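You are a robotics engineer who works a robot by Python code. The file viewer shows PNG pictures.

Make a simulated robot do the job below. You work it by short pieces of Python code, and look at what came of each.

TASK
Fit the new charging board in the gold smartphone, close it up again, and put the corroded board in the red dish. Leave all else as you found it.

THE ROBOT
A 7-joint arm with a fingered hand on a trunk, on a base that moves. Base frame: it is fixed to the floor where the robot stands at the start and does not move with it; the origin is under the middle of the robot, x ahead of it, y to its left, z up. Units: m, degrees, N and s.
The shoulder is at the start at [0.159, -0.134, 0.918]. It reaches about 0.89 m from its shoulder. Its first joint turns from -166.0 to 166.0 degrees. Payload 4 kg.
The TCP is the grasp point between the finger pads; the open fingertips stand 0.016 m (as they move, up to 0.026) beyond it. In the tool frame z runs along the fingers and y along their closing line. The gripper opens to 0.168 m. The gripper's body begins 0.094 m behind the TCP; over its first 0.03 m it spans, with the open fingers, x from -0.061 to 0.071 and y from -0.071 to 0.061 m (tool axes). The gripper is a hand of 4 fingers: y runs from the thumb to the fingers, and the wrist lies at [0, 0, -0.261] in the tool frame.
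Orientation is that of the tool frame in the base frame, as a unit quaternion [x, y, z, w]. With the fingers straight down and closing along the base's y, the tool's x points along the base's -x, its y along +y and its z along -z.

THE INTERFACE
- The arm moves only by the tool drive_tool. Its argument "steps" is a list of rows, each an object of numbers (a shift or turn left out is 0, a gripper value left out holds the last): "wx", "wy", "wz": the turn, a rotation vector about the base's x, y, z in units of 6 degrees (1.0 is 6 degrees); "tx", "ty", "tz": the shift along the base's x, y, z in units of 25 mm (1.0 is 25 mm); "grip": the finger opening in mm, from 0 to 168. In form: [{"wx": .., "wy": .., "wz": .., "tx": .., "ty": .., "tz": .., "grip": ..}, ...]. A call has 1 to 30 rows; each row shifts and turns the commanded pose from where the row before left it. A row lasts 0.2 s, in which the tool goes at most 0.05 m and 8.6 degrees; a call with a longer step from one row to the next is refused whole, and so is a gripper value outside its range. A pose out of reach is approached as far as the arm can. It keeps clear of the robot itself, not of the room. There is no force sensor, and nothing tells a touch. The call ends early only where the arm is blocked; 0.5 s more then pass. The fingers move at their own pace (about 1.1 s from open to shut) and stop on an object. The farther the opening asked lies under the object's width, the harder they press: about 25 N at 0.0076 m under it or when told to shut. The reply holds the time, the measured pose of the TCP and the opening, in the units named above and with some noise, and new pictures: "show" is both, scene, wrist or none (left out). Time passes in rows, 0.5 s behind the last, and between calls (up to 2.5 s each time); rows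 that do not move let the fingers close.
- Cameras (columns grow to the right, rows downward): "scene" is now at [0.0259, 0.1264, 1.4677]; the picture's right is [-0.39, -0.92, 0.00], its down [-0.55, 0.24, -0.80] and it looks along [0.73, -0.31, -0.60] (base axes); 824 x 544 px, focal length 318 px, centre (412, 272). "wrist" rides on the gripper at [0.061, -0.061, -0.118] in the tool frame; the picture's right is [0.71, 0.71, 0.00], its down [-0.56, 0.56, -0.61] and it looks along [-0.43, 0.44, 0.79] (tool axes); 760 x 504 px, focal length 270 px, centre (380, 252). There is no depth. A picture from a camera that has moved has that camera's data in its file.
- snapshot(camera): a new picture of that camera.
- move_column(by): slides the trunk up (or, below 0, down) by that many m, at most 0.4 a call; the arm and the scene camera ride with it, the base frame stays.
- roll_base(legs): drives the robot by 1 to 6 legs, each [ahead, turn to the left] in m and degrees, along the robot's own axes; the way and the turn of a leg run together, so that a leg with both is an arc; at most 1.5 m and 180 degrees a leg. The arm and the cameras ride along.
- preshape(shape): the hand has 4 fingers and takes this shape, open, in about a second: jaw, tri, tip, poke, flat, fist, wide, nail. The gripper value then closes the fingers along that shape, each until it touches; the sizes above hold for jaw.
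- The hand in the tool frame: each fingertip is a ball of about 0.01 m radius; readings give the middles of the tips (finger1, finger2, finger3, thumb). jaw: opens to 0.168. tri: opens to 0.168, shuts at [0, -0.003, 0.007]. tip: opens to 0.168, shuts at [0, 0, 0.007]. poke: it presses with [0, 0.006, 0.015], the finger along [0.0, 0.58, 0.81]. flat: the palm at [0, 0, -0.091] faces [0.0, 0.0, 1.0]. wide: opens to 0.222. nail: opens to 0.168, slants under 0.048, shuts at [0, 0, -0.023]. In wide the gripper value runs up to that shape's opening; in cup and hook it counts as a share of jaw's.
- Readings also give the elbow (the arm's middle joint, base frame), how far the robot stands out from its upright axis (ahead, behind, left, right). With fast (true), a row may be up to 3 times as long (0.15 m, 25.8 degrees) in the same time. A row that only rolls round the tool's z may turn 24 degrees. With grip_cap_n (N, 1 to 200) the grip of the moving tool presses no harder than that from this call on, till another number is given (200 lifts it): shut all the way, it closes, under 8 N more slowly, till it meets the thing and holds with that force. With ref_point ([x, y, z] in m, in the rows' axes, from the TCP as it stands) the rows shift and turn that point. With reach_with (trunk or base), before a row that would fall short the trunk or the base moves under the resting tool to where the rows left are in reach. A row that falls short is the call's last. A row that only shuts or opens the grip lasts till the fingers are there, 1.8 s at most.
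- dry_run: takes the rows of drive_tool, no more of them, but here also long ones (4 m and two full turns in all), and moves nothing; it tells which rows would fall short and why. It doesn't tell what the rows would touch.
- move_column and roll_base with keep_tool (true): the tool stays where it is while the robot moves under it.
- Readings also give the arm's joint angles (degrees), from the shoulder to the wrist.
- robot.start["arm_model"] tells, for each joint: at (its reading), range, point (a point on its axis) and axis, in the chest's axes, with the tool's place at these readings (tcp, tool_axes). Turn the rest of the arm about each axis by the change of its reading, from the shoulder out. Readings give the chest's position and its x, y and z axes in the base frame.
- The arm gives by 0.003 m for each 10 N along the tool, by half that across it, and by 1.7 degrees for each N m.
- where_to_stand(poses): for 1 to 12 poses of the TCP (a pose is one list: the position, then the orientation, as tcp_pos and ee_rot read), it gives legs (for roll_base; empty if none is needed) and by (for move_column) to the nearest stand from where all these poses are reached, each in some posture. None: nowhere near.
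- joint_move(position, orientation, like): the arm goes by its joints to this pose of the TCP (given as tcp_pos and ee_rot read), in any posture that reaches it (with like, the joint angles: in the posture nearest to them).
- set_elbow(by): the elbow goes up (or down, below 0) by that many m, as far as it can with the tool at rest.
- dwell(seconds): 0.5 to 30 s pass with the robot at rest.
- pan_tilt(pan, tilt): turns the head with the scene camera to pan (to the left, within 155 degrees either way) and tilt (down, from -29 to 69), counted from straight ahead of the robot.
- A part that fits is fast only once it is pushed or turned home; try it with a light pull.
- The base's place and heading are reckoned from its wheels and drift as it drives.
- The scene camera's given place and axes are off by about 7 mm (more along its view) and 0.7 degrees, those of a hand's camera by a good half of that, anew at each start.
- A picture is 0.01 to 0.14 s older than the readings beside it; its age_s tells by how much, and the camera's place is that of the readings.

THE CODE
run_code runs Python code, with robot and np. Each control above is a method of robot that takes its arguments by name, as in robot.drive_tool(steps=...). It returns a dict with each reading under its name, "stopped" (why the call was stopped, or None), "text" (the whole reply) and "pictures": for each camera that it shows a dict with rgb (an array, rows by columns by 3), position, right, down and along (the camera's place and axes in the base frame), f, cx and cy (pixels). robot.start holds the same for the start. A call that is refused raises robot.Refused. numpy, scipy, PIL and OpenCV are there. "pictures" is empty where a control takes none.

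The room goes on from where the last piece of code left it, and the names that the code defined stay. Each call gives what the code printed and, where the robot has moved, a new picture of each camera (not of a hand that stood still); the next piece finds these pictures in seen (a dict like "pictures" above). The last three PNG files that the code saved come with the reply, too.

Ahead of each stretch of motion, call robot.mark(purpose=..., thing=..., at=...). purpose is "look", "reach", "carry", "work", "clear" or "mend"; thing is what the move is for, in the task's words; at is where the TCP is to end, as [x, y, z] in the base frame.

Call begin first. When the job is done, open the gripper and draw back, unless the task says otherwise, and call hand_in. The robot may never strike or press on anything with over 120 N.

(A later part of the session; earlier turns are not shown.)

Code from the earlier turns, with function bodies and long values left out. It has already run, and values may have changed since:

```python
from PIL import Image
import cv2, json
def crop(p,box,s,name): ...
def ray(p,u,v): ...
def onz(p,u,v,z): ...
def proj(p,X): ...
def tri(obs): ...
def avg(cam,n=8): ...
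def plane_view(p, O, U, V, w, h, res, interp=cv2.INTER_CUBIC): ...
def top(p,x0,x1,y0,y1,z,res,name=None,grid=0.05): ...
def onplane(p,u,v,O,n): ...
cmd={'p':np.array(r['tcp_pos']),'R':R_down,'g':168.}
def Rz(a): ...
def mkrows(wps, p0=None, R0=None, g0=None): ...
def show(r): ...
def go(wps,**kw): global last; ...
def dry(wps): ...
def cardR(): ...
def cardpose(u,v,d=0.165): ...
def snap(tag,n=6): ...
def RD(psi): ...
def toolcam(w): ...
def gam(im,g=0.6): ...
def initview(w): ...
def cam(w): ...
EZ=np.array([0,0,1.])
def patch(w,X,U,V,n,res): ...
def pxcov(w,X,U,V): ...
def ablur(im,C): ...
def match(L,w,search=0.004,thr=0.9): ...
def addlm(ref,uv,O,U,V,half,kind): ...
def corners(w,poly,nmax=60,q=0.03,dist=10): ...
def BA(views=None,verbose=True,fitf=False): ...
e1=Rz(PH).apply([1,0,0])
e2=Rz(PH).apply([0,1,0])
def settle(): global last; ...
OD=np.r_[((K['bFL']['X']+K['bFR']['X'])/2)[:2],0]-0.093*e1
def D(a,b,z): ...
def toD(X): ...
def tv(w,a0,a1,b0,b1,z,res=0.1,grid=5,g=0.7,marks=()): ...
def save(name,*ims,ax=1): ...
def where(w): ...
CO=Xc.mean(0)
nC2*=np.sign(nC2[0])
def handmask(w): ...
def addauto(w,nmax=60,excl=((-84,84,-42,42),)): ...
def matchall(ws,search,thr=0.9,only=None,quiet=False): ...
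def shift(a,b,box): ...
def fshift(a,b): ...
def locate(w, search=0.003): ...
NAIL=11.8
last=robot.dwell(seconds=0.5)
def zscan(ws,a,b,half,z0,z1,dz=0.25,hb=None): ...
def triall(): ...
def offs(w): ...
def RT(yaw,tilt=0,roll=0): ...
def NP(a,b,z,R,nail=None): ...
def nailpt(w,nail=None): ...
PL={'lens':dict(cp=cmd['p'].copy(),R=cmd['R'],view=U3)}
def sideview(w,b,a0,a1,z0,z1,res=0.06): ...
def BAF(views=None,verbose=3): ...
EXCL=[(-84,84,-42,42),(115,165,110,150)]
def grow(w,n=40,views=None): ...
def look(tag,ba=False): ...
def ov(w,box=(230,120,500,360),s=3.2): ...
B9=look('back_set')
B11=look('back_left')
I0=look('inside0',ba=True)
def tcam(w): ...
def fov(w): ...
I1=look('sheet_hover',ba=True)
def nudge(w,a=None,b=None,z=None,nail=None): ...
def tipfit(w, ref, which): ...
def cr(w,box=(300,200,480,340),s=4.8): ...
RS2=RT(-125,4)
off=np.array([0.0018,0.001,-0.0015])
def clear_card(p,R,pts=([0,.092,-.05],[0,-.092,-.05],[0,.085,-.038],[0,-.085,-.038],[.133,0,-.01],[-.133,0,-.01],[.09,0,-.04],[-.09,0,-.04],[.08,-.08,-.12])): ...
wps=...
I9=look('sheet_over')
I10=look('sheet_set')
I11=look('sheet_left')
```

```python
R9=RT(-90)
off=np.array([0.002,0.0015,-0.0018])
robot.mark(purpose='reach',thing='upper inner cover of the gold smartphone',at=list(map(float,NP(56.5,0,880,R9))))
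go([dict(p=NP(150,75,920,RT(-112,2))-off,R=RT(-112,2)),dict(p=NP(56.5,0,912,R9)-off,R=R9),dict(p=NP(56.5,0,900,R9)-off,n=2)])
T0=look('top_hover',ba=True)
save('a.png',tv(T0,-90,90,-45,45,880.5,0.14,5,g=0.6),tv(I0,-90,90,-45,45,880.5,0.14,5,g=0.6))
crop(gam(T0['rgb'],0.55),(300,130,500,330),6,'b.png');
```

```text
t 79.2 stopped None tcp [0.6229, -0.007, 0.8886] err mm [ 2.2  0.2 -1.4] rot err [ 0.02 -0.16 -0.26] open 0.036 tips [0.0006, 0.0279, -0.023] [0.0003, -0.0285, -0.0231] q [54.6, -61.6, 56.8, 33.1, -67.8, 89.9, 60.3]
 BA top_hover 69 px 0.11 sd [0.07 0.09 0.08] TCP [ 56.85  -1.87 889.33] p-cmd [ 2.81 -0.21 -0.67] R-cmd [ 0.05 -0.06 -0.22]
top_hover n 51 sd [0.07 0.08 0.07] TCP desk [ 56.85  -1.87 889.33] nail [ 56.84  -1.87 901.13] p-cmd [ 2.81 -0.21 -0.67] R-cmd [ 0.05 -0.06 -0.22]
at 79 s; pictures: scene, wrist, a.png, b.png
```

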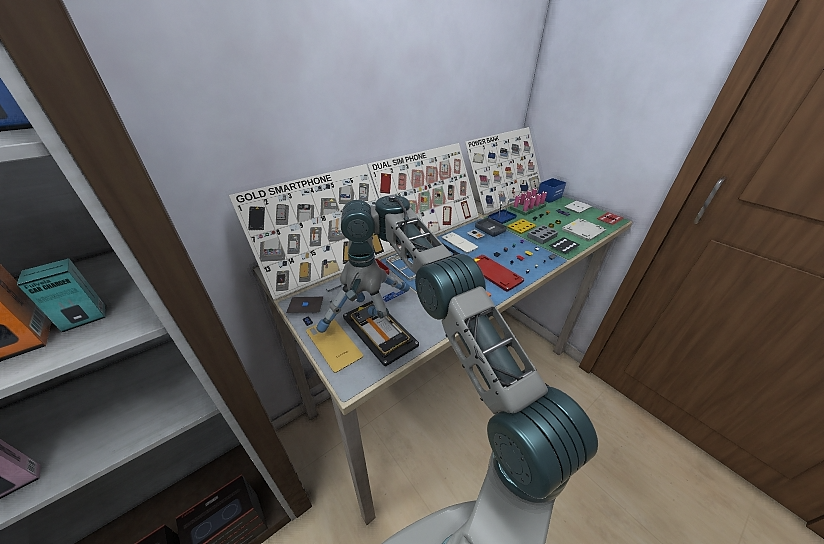

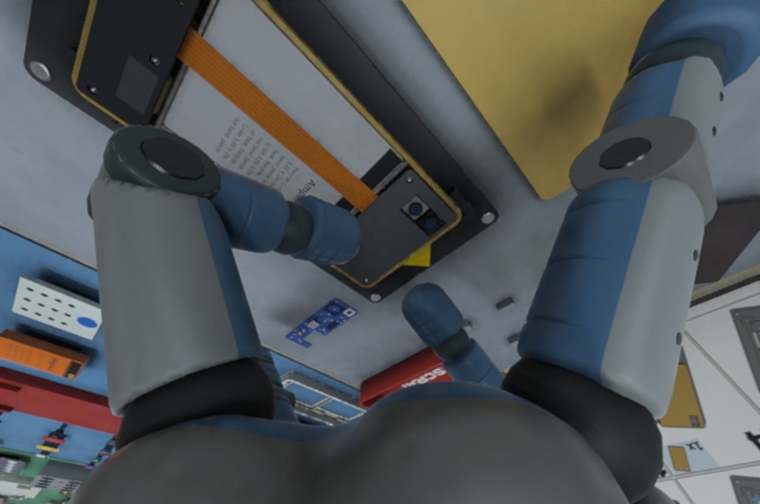

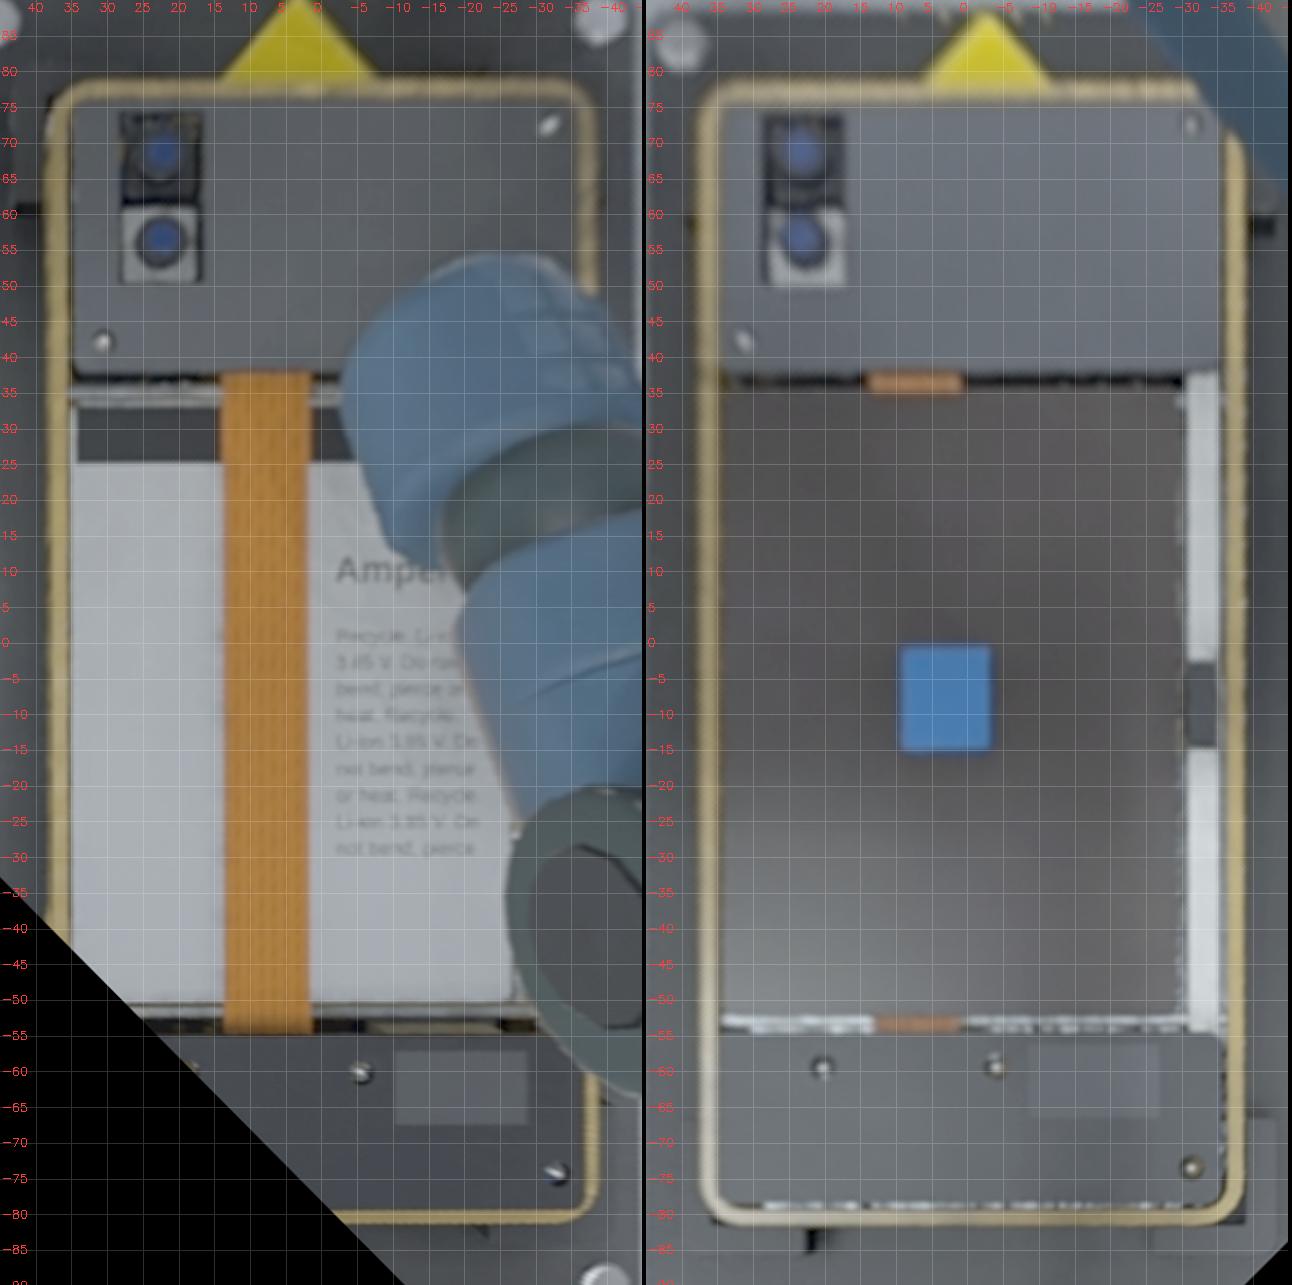

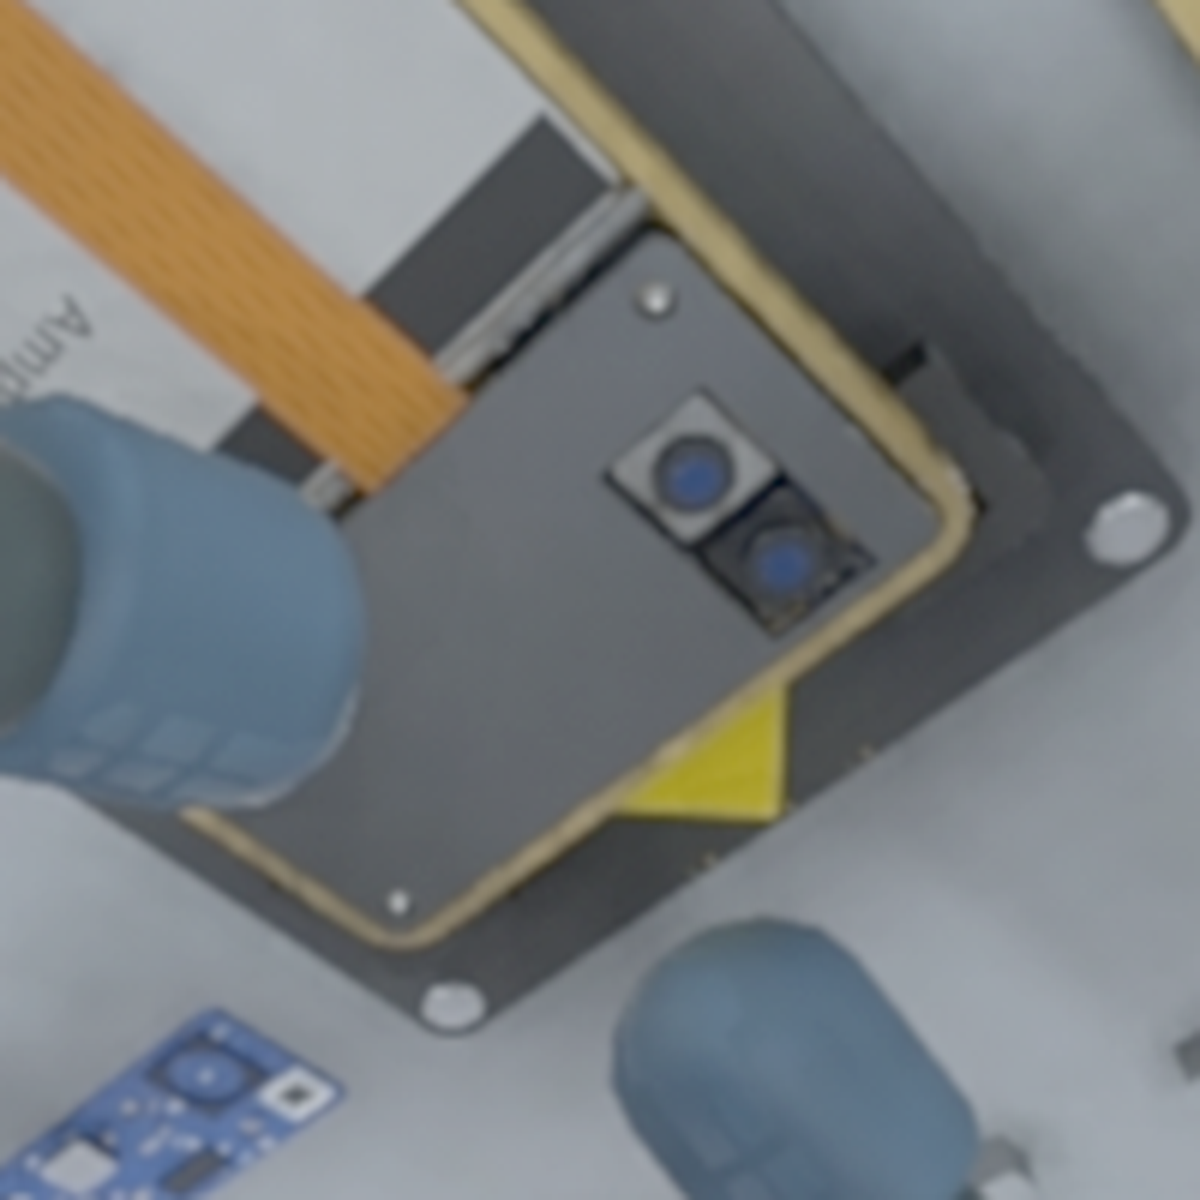

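```python
import matplotlib; matplotlib.use('Agg'); import matplotlib.pyplot as plt
def prof(w,axis,c0,c1,o0,o1,z,res=0.05):
    cs=np.arange(c0,c1,res); os_=np.linspace(o0,o1,40)
    P_=np.array([[D(c,o,z) if axis=='a' else D(o,c,z) for c in cs] for o in os_]); c=cam(w)
    uv=proj(c,P_.reshape(-1,3)).reshape(len(os_),len(cs),2).astype(np.float32)
    im=cv2.remap(w['rgb'].astype(np.float32),uv[...,0]-.5,uv[...,1]-.5,cv2.INTER_CUBIC).mean(0)
    cd=toD(c['position']); sl=((c0+c1)/2-cd[0 if axis=='a' else 1])/(cd[2]-z)
    return cs,im,sl
def plots(specs,name):
    fig,ax=plt.subplots(len(specs),1,figsize=(14,3.2*len(specs)))
    for A_,(title,axis,c0,c1,z,lst) in zip(np.atleast_1d(ax),specs):
        for w,o0,o1 in lst:
            cs,im,sl=prof(w,axis,c0,c1,o0,o1,z); l=A_.plot(cs,im[:,0],label='%s slope %.2f'%(w['tag'],sl))[0]; A_.plot(cs,im[:,2],':',color=l.get_color())
        A_.set_title(title); A_.legend(fontsize=8); A_.set_xticks(np.arange(c0,c1+.1,1)); A_.grid()
    plt.tight_layout(); plt.savefig(name,dpi=90); plt.close()
plots([('far wall','a',71,84,881,[(T0,-28,-14),(I0,-28,-16),(B9,-28,-14),(B11,-28,-14)]),
       ('right wall at top cover','b',-43,-30,881,[(T0,57,67),(I0,42,58),(B9,52,66),(B11,45,66)]),
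       ('left wall at top cover','b',30,43,881,[(T0,46,56),(I0,46,56),(I1,46,56),(B11,20,34)]),
       ('near wall','a',-86,-73,881,[(T0,-25,-10),(I0,-20,15),(I1,-20,15)])],'a.png')
```

```text
Traceback (most recent call last):
  File "code59", line 2, in <module>
    import matplotlib; matplotlib.use('Agg'); import matplotlib.pyplot as plt
    ^^^^^^^^^^^^^^^^^
ModuleNotFoundError: No module named 'matplotlib'
at 79 s; pictures: none, as the robot has not moved
```

```python
def prof(w,axis,c0,c1,o0,o1,z,res=0.05):
    cs=np.arange(c0,c1,res); os_=np.linspace(o0,o1,40)
    A_,B_=(np.meshgrid(cs,os_) if axis=='a' else np.meshgrid(cs,os_)[::-1])
    P_=OD+A_[...,None]/1e3*e1+B_[...,None]/1e3*e2+z/1e3*EZ; c=cam(w)
    uv=proj(c,P_.reshape(-1,3)).reshape(len(os_),len(cs),2).astype(np.float32)
    im=cv2.remap(w['rgb'].astype(np.float32),uv[...,0]-.5,uv[...,1]-.5,cv2.INTER_CUBIC).mean(0)
    cd=toD(c['position']); sl=((c0+c1)/2-cd[0 if axis=='a' else 1])/(cd[2]-z)
    return cs,im,sl
def plots(specs,name):
    out=[]
    for title,axis,c0,c1,z,lst in specs:
        Wd=1300; rows=[]
        hd=np.full((22,Wd+200,3),255,np.uint8); cv2.putText(hd,title,(Wd+5,15),0,0.45,(0,0,0),1)
        for c in np.arange(np.ceil(c0),c1): x=int((c-c0)/(c1-c0)*Wd); cv2.putText(hd,'%g'%c,(x+2,14),0,0.45,(0,0,0),1); cv2.line(hd,(x,0),(x,22),(0,0,0),1)
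        rows.append(hd)
        for w,o0,o1 in lst:
            cs,im,sl=prof(w,axis,c0,c1,o0,o1,z,(c1-c0)/Wd); im=im[:Wd]
            st=np.repeat(gam(np.clip(im,0,255)[None],0.7),70,0); st=np.pad(st,((0,2),(0,200),(0,0)),constant_values=255).copy()
            for ch,col in((0,(255,0,0)),(2,(0,0,255))): cv2.polylines(st,[np.stack([np.arange(Wd),69-im[:,ch]/im.max()*66],1).astype(np.int32)],False,col,1)
            for c in np.arange(np.ceil(c0),c1): x=int((c-c0)/(c1-c0)*Wd); cv2.line(st,(x,0),(x,8),(255,255,255),1)
            cv2.putText(st,'%s %.2f'%(w['tag'],sl),(Wd+5,35),0,0.45,(0,0,0),1); rows.append(st)
        out+=rows
    Image.fromarray(np.vstack(out)).save(name)
plots([('far wall','a',71,84,881,[(T0,-28,-14),(I0,-28,-16),(B9,-28,-14),(B11,-28,-14)]),
       ('right wall at top cover','b',-43,-30,881,[(T0,57,67),(I0,42,58),(B9,52,66),(B11,45,66)]),
       ('left wall at top cover','b',30,43,881,[(T0,46,56),(I0,46,56),(I1,46,56),(B11,20,34)]),
       ('near wall','a',-86,-73,881,[(T0,-25,-10),(I0,-20,15),(I1,-20,15)])],'a.png')
```

```text
at 79 s; pictures: a.png
```

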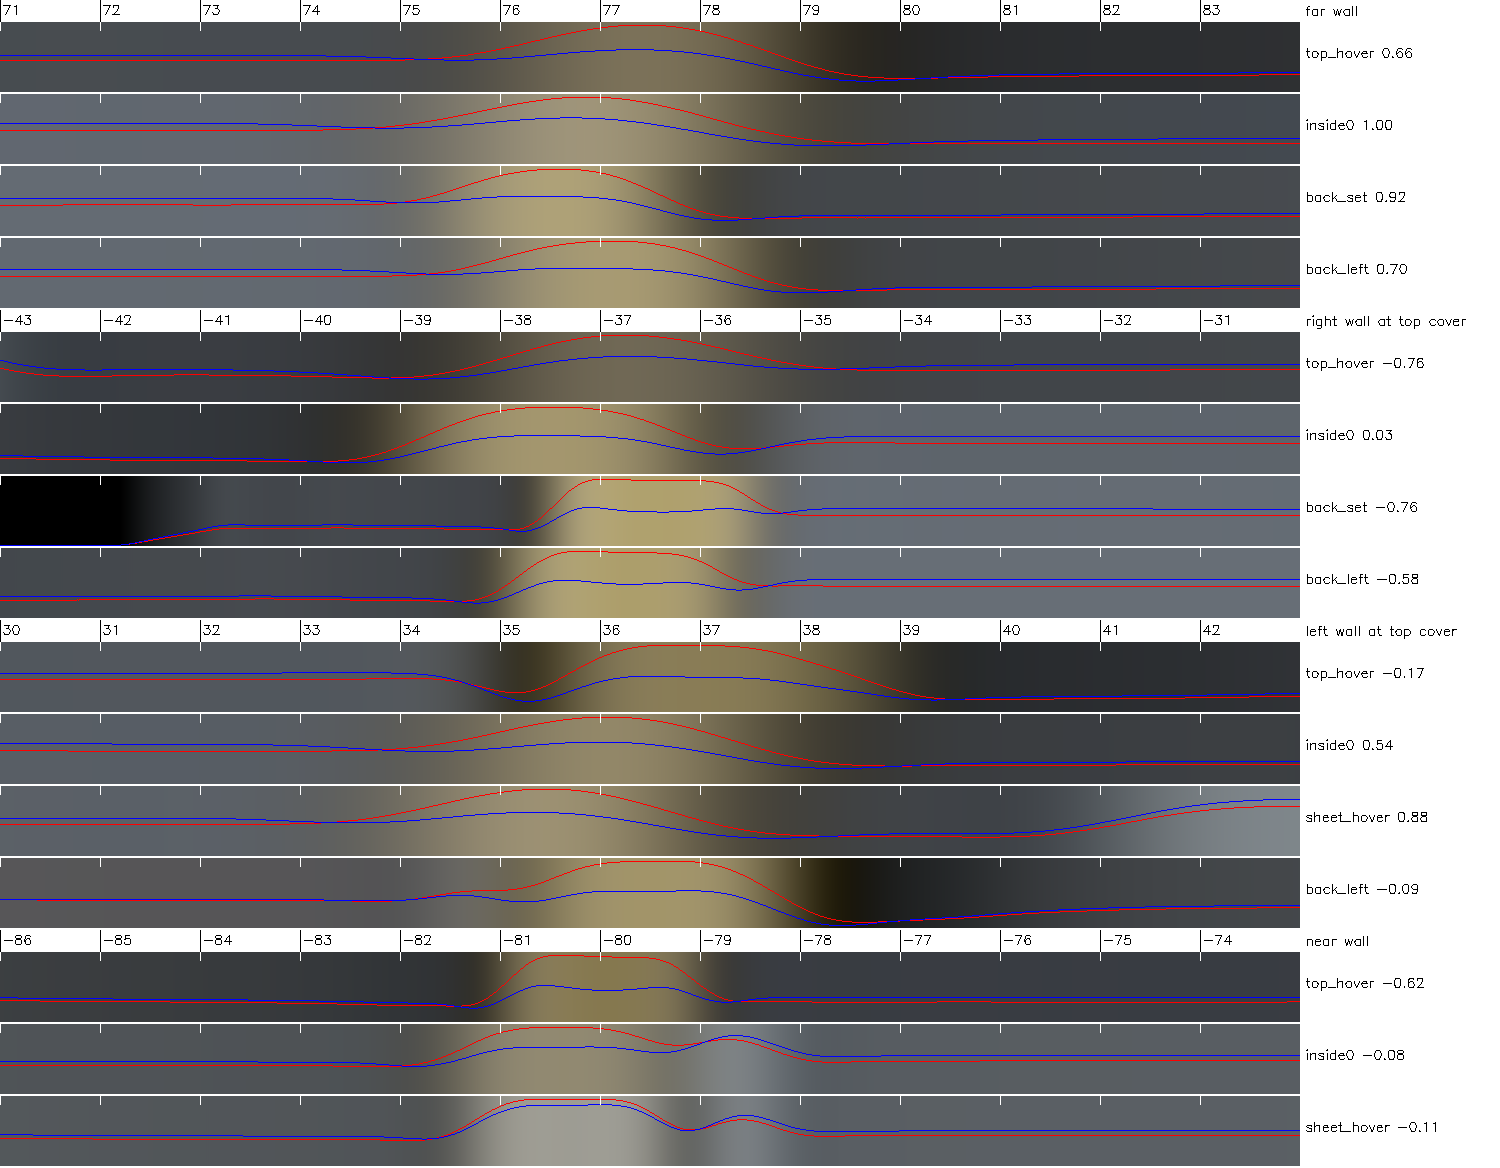

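```python
go([dict(p=nudge(T0,56.5,-1.5,883.5),g=32.8,step=0.006)])
T1=look('top_d1')
go([dict(p=nudge(T1,56.5,-1.5,879.5),n=3)])
T2=look('top_d2'); print(fshift(T1,T2))
def nailmarks(w,box=(300,190,480,340),s=4.6,gap=None):
    im=cr(w,box,s).copy(); c=cam(w); g=(gap or w['opening']*1e3+8.8)/2e3
    for sg in(-1,1):
        uv=proj(c,[w['p']+w['R'].apply([x,sg*g,-NAIL/1e3]) for x in(-0.005,0.005)]); uv=((uv-box[:2])*s).astype(int); cv2.line(im,tuple(uv[0]),tuple(uv[1]),(255,0,0),1)
    return im
save('a.png',nailmarks(T1),nailmarks(T2))
```

```text
t 80.3 stopped None tcp [0.6226, -0.0061, 0.8697] err mm [ 2.3  0.9 -2.7] rot err [ 0.02 -0.16 -0.26] open 0.0323 tips [-0.0002, 0.0265, -0.0229] [0.0003, -0.0266, -0.0234] q [57.2, -64.8, 61.2, 28.7, -68.9, 90.0, 61.9]
top_d1 n 39 sd [0.07 0.08 0.11] TCP desk [ 55.92  -0.63 870.52] nail [ 55.88  -0.63 882.32] p-cmd [ 2.02  0.47 -1.85] R-cmd [ 0.06 -0.14 -0.24]
t 81.2 stopped None tcp [0.6228, -0.0071, 0.8675] err mm [ 1.7  0.5 -2. ] rot err [ 0.02 -0.16 -0.26] open 0.0323 tips [-0.0002, 0.0265, -0.0229] [0.0003, -0.0266, -0.0234] q [57.3, -64.8, 61.8, 28.1, -68.9, 89.9, 61.8]
top_d2 n 37 sd [0.07 0.08 0.1 ] TCP desk [ 56.83  -1.36 867.99] nail [ 56.8   -1.37 879.79] p-cmd [ 2.27  0.68 -1.56] R-cmd [ 0.08 -0.14 -0.22]
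((array([-0.07, -0.04]), 0.97), (array([ 0.24, -0.28]), 0.99), (array([-9.62,  2.17]), 0.44))
at 81 s; pictures: scene, wrist, t.png, a.png
```

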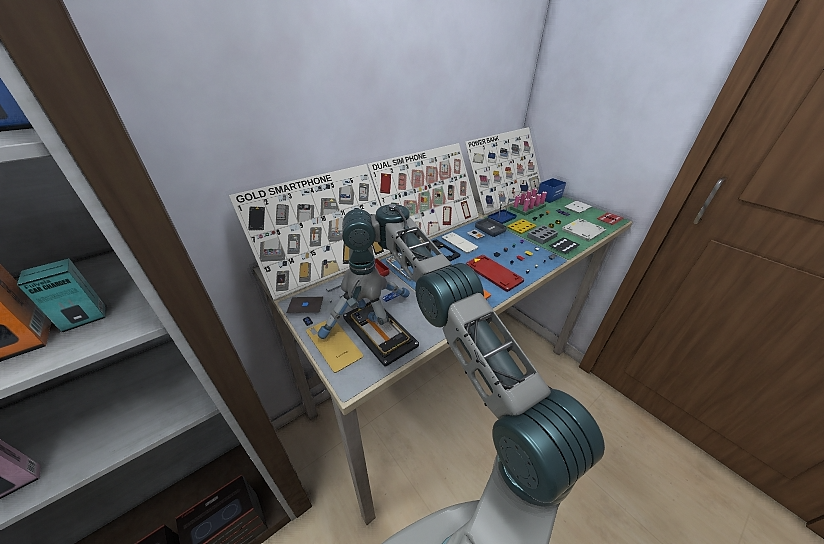

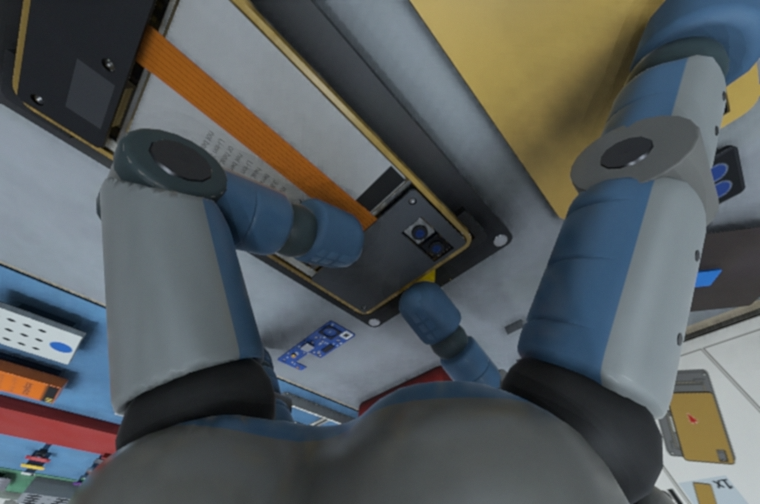

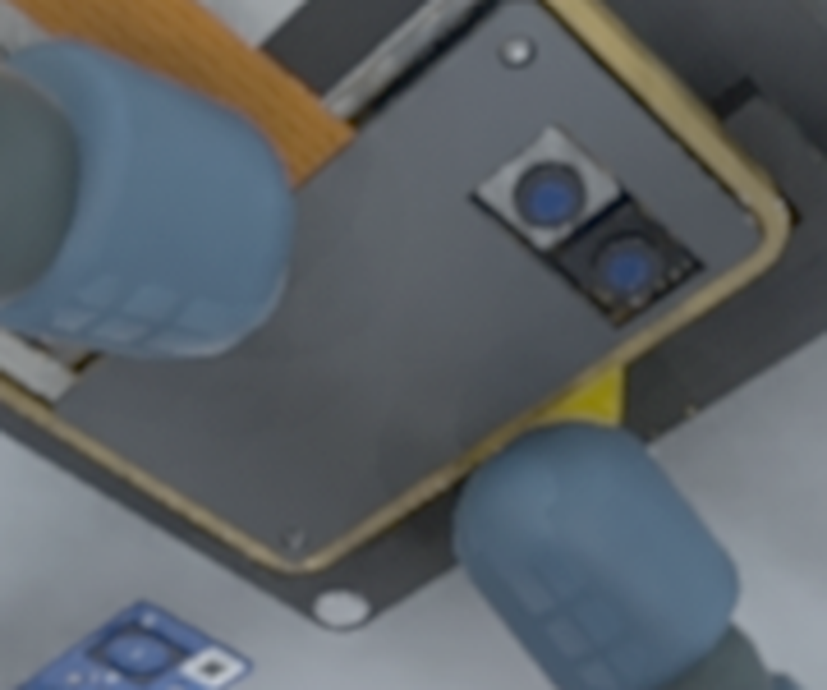

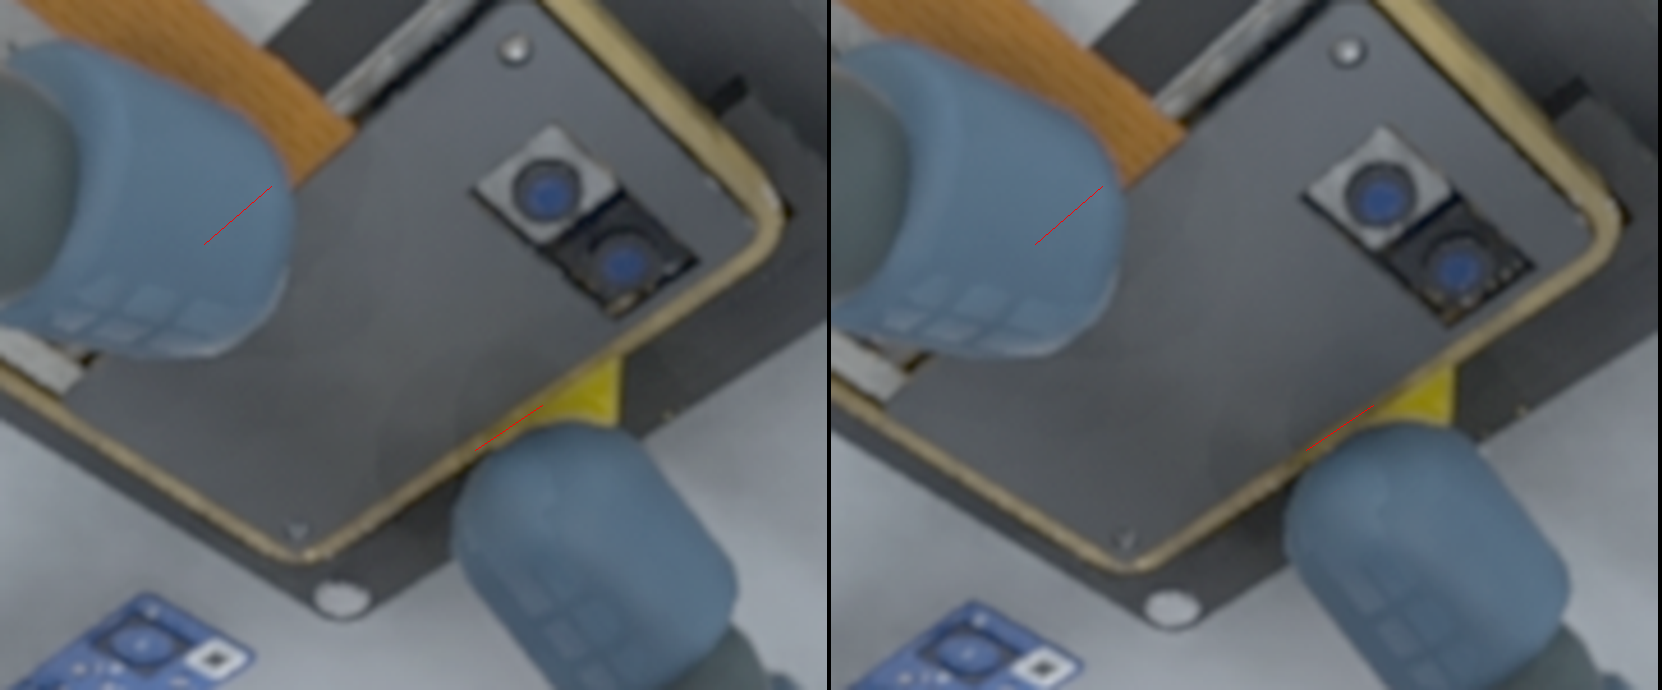

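```python
go([dict(p=cmd['p']-[0,0,0.0008]-0.0003*e1,n=2)])
T3=look('top_d3'); print(fshift(T2,T3))
robot.mark(purpose='work',thing='upper inner cover of the gold smartphone',at=list(map(float,cmd['p']+[0,0,0.02])))
go([dict(g=26.3),dict(n=2)]); print(last['fingertips'])
T4=look('top_grip')
save('a.png',nailmarks(T3),nailmarks(T4))
```

```text
t 81.8 stopped None tcp [0.6248, -0.0059, 0.8656] err mm [ 4.   1.8 -3.1] rot err [ 0.04 -0.32 -0.26] open 0.0323 tips [-0.0002, 0.0265, -0.0229] [0.0003, -0.0266, -0.0234] q [57.4, -64.9, 62.0, 27.9, -69.0, 89.9, 61.9]
top_d3 n 37 sd [0.07 0.08 0.1 ] TCP desk [ 56.83  -1.32 867.53] nail [ 56.8   -1.33 879.33] p-cmd [ 2.55  0.79 -1.22] R-cmd [ 0.09 -0.16 -0.22]
((array([-0.03,  0.03]), 0.99), (array([0.01, 0.01]), 1.0), (array([0.25, 0.13]), 0.97))
t 83.1 stopped None tcp [0.6246, -0.0058, 0.8657] err mm [ 3.8  1.9 -3. ] rot err [ 0.27 -0.21 -0.26] open 0.0289 tips [-0.0002, 0.0238, -0.0238] [-0.0006, -0.0231, -0.024] q [57.4, -64.8, 61.9, 28.0, -69.0, 89.8, 61.8]
[[0.1152, -0.0003, -0.0052], [-0.0002, 0.0238, -0.0238], [-0.112, 0.0003, -0.0025], [-0.0006, -0.0231, -0.024]]
top_grip n 34 sd [0.08 0.09 0.11] TCP desk [ 56.76  -1.18 867.33] nail [ 56.71  -1.22 879.13] p-cmd [ 2.44  0.91 -1.42] R-cmd [ 0.24 -0.14 -0.2 ]
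at 83 s; pictures: scene, wrist, t.png, a.png
```

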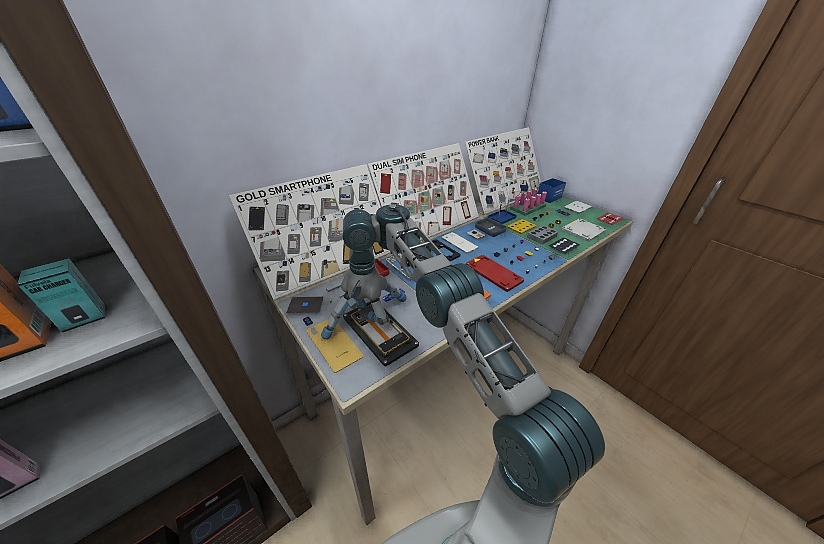

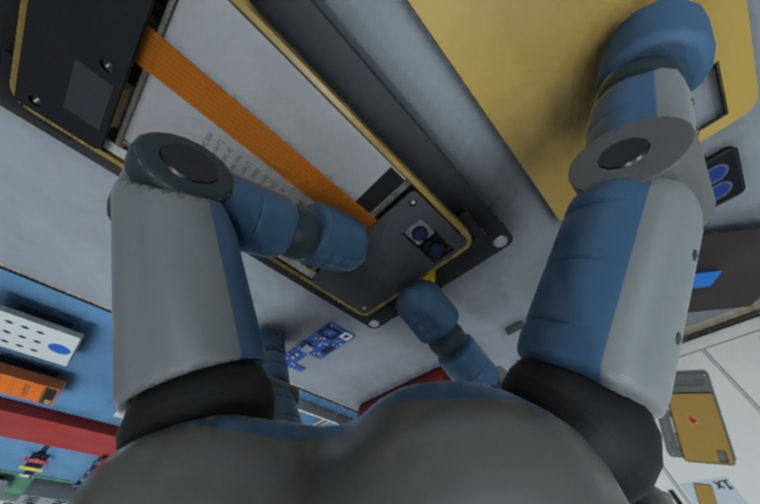

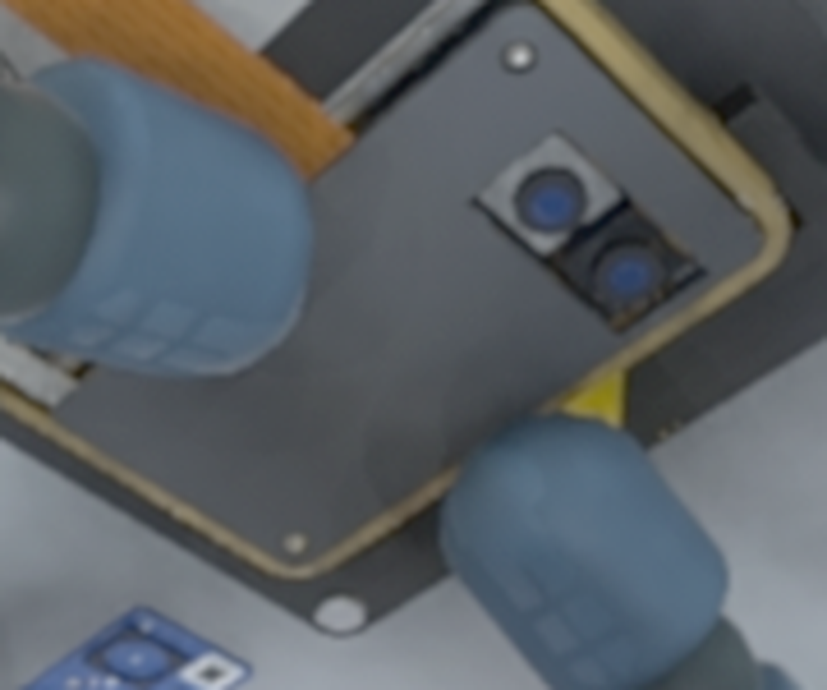

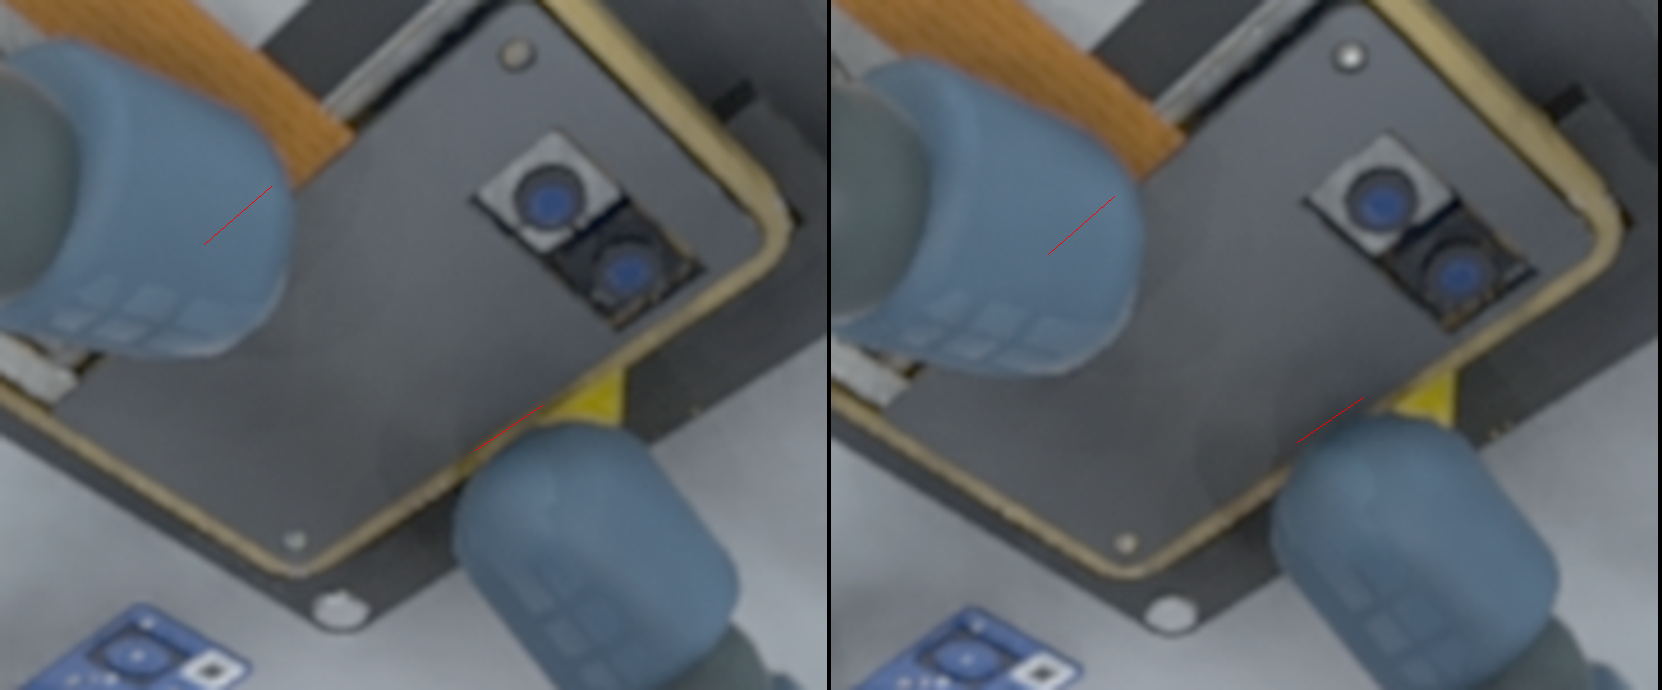

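```python
go([dict(p=cmd['p']+[0,0,0.006],step=0.002),dict(p=cmd['p']+[0,0,0.022],step=0.008)]); print(last['fingertips'])
T5=look('top_up')
PL['top']=dict(grip=T4,lift=T5,orig=[T0,T1,I0,B11])
save('a.png',cr(T5,(280,150,500,350),6))
```

```text
t 84.6 stopped None tcp [0.6232, -0.0072, 0.889] err mm [ 2.4  0.5 -1.7] rot err [ 0.    0.   -0.26] open 0.0287 tips [-0.0003, 0.0238, -0.0244] [-0.0006, -0.0231, -0.024] q [54.7, -61.8, 56.8, 33.1, -67.4, 89.9, 60.0]
[[0.1077, -0.0003, -0.0003], [-0.0003, 0.0238, -0.0244], [-0.1091, 0.0005, 0.0], [-0.0006, -0.0231, -0.024]]
top_up n 53 sd [0.06 0.07 0.06] TCP desk [ 56.85  -1.46 889.36] nail [ 56.82  -1.46 901.16] p-cmd [ 2.6   0.66 -1.39] R-cmd [ 0.06 -0.1  -0.25]
at 85 s; pictures: scene, wrist, t.png, a.png
```

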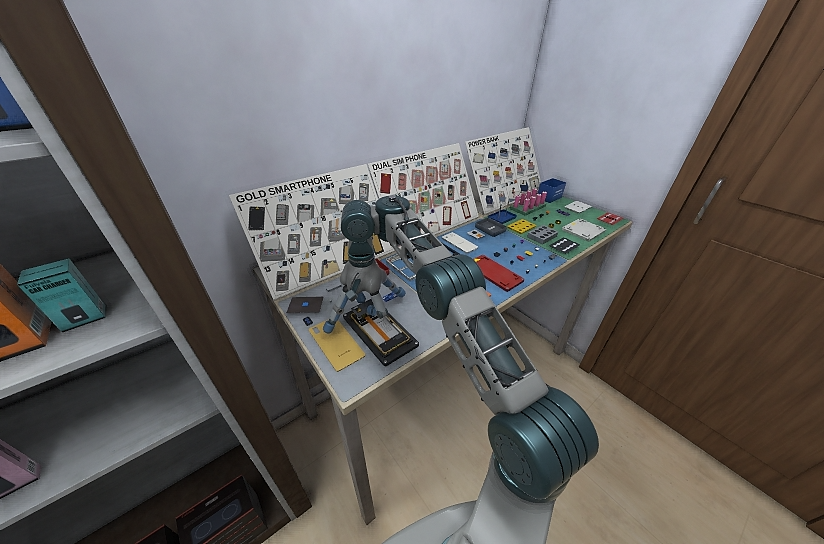

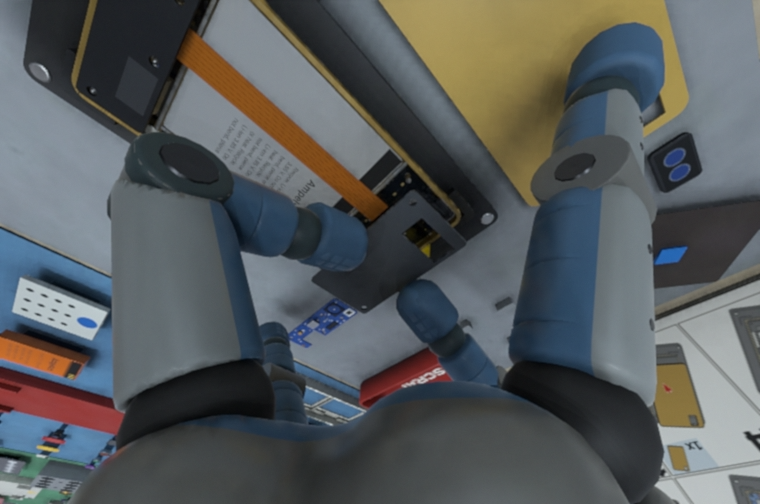

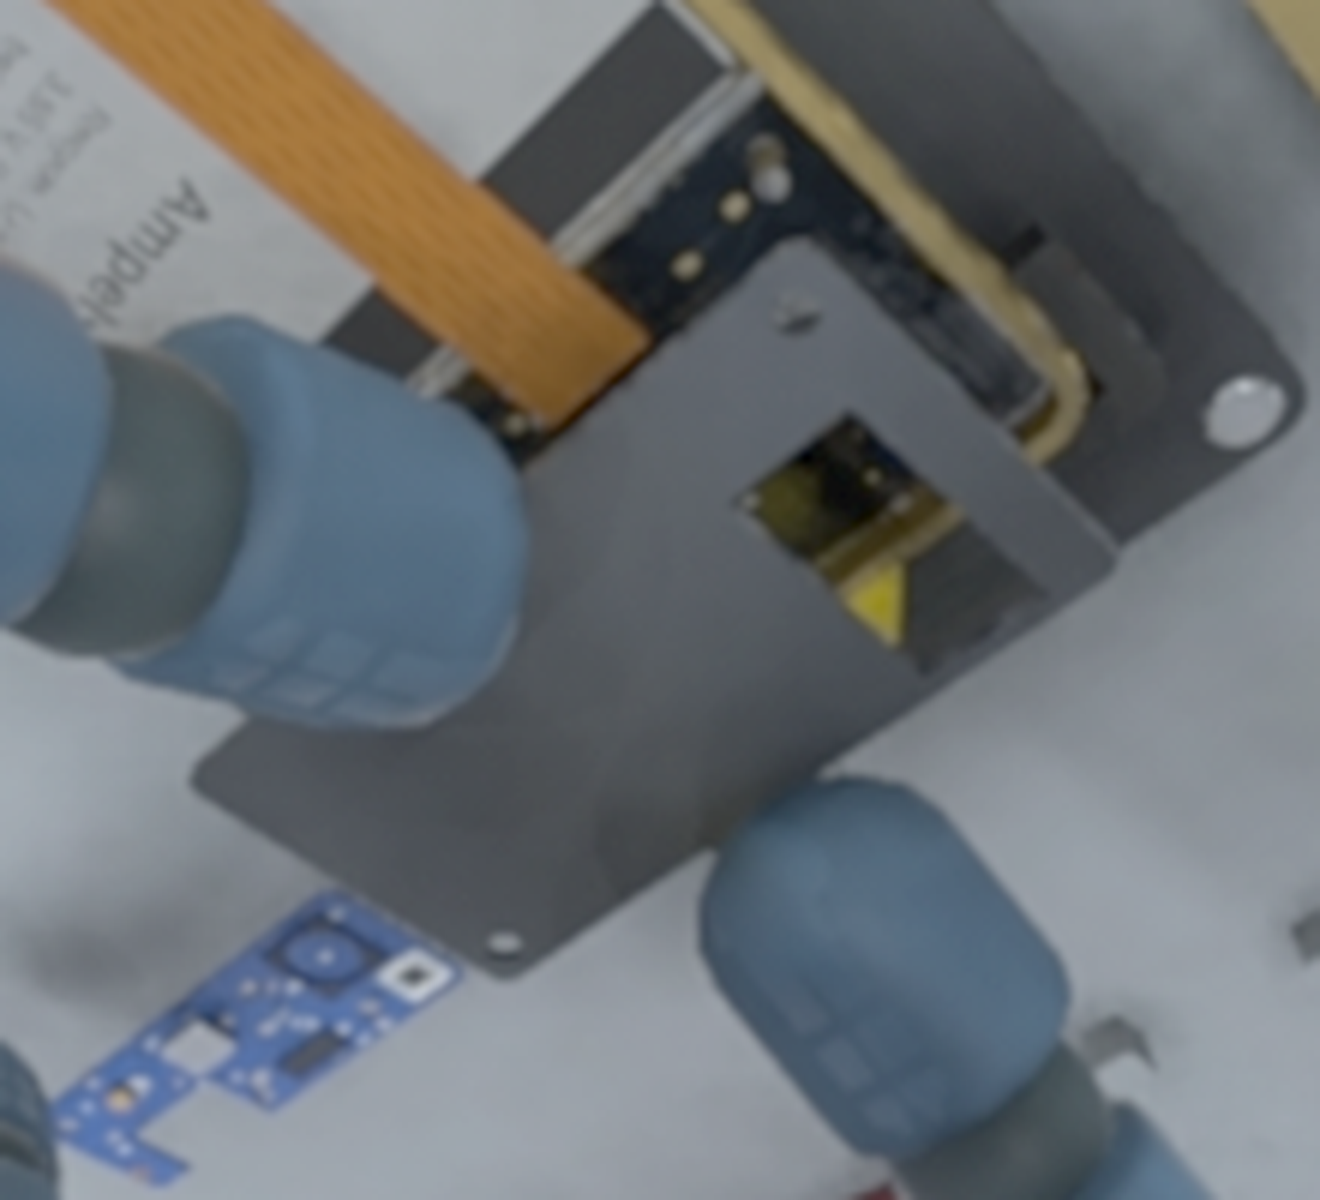

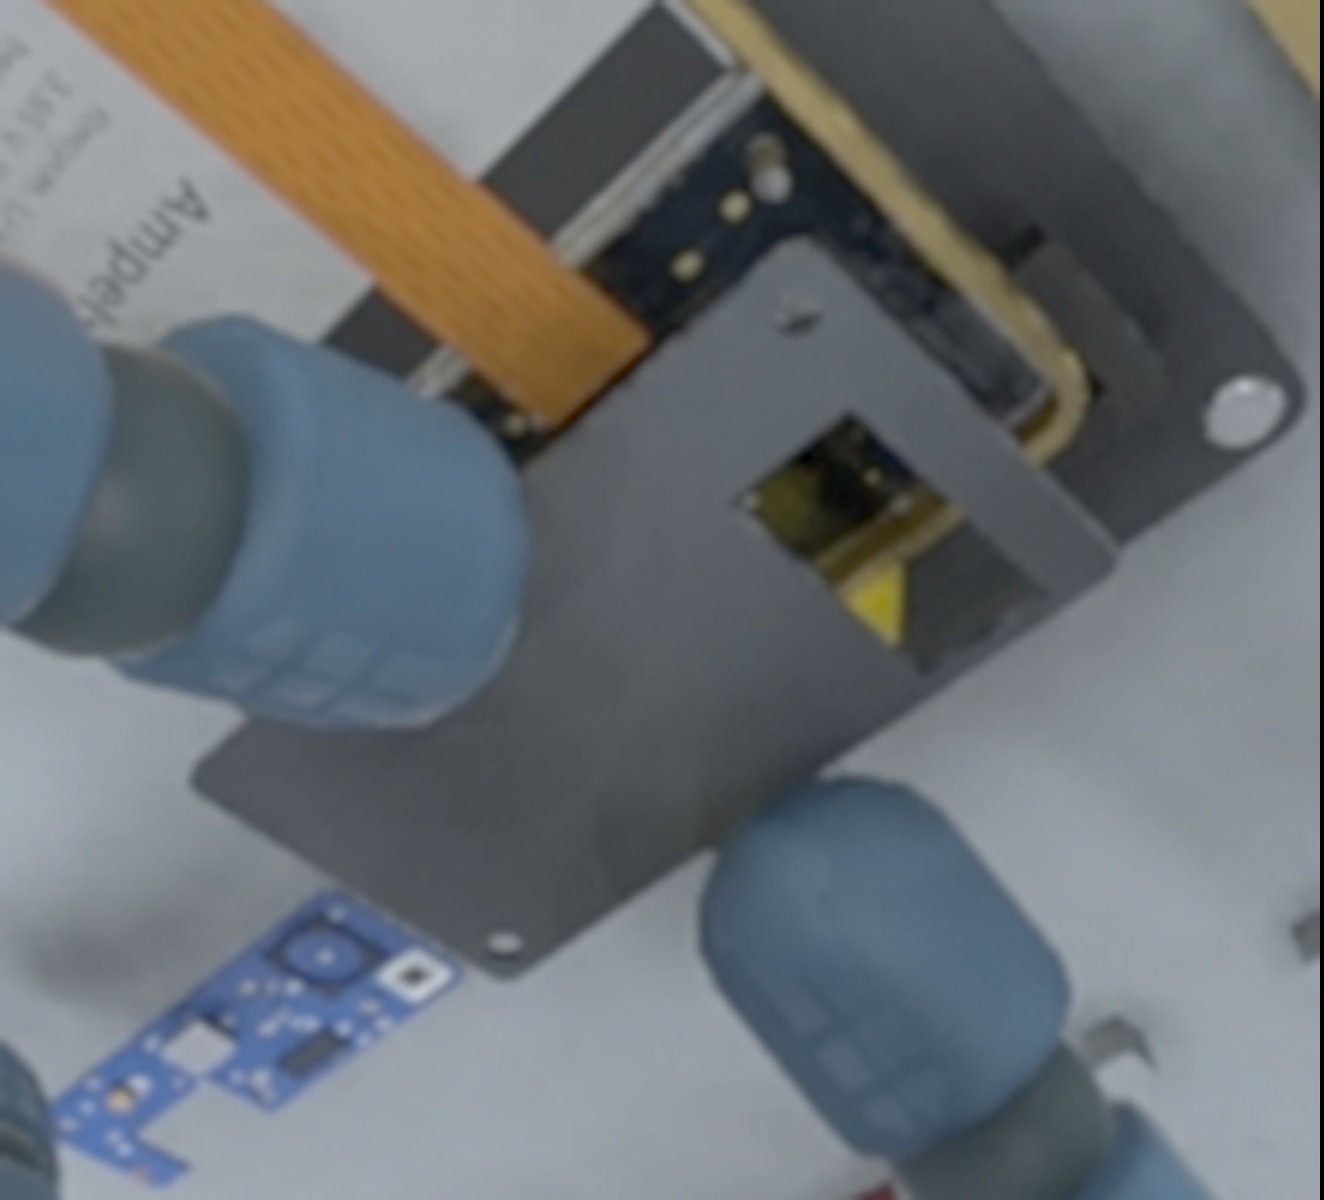

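```python
RS3=RT(-60,5.5)
off=offs(T5)
robot.mark(purpose='carry',thing='upper inner cover of the gold smartphone',at=list(map(float,NP(74,108,866,RS3))))
wps=[dict(p=NP(66,60,908,RT(-75,2))-off,R=RT(-75,2),step=0.025),dict(p=NP(74,108,892,RS3)-off,R=RS3,step=0.02),dict(p=NP(74,108,872,RS3)-off,step=0.01)]
go(wps,grip_cap_n=2); print(last['fingertips'])
T6=look('top_over')
```

```text
t 86.6 stopped None tcp [0.6136, 0.103, 0.8609] err mm [ 3.4  1.3 -0.7] rot err [-0.29 -0.22  0.08] open 0.0288 tips [-0.0001, 0.0241, -0.024] [-0.0006, -0.0231, -0.024] q [50.2, -72.1, 66.7, 19.0, -69.3, 95.7, 46.2]
[[0.1156, -0.0001, -0.0055], [-0.0001, 0.0241, -0.024], [-0.1159, 0.0005, -0.0045], [-0.0006, -0.0231, -0.024]]
 BA top_over 9 px 0.16 sd [0.33 0.25 0.27] TCP [ 74.23 106.39 859.91] p-cmd [ 2.44 -0.03 -1.74] R-cmd [-0.27 -0.17  0.1 ]
top_over n 5 sd [0.33 0.26 0.28] TCP desk [ 74.23 106.39 859.91] nail [ 73.65 107.43 871.65] p-cmd [ 2.44 -0.03 -1.74] R-cmd [-0.27 -0.17  0.1 ]
at 87 s; pictures: scene, wrist
```

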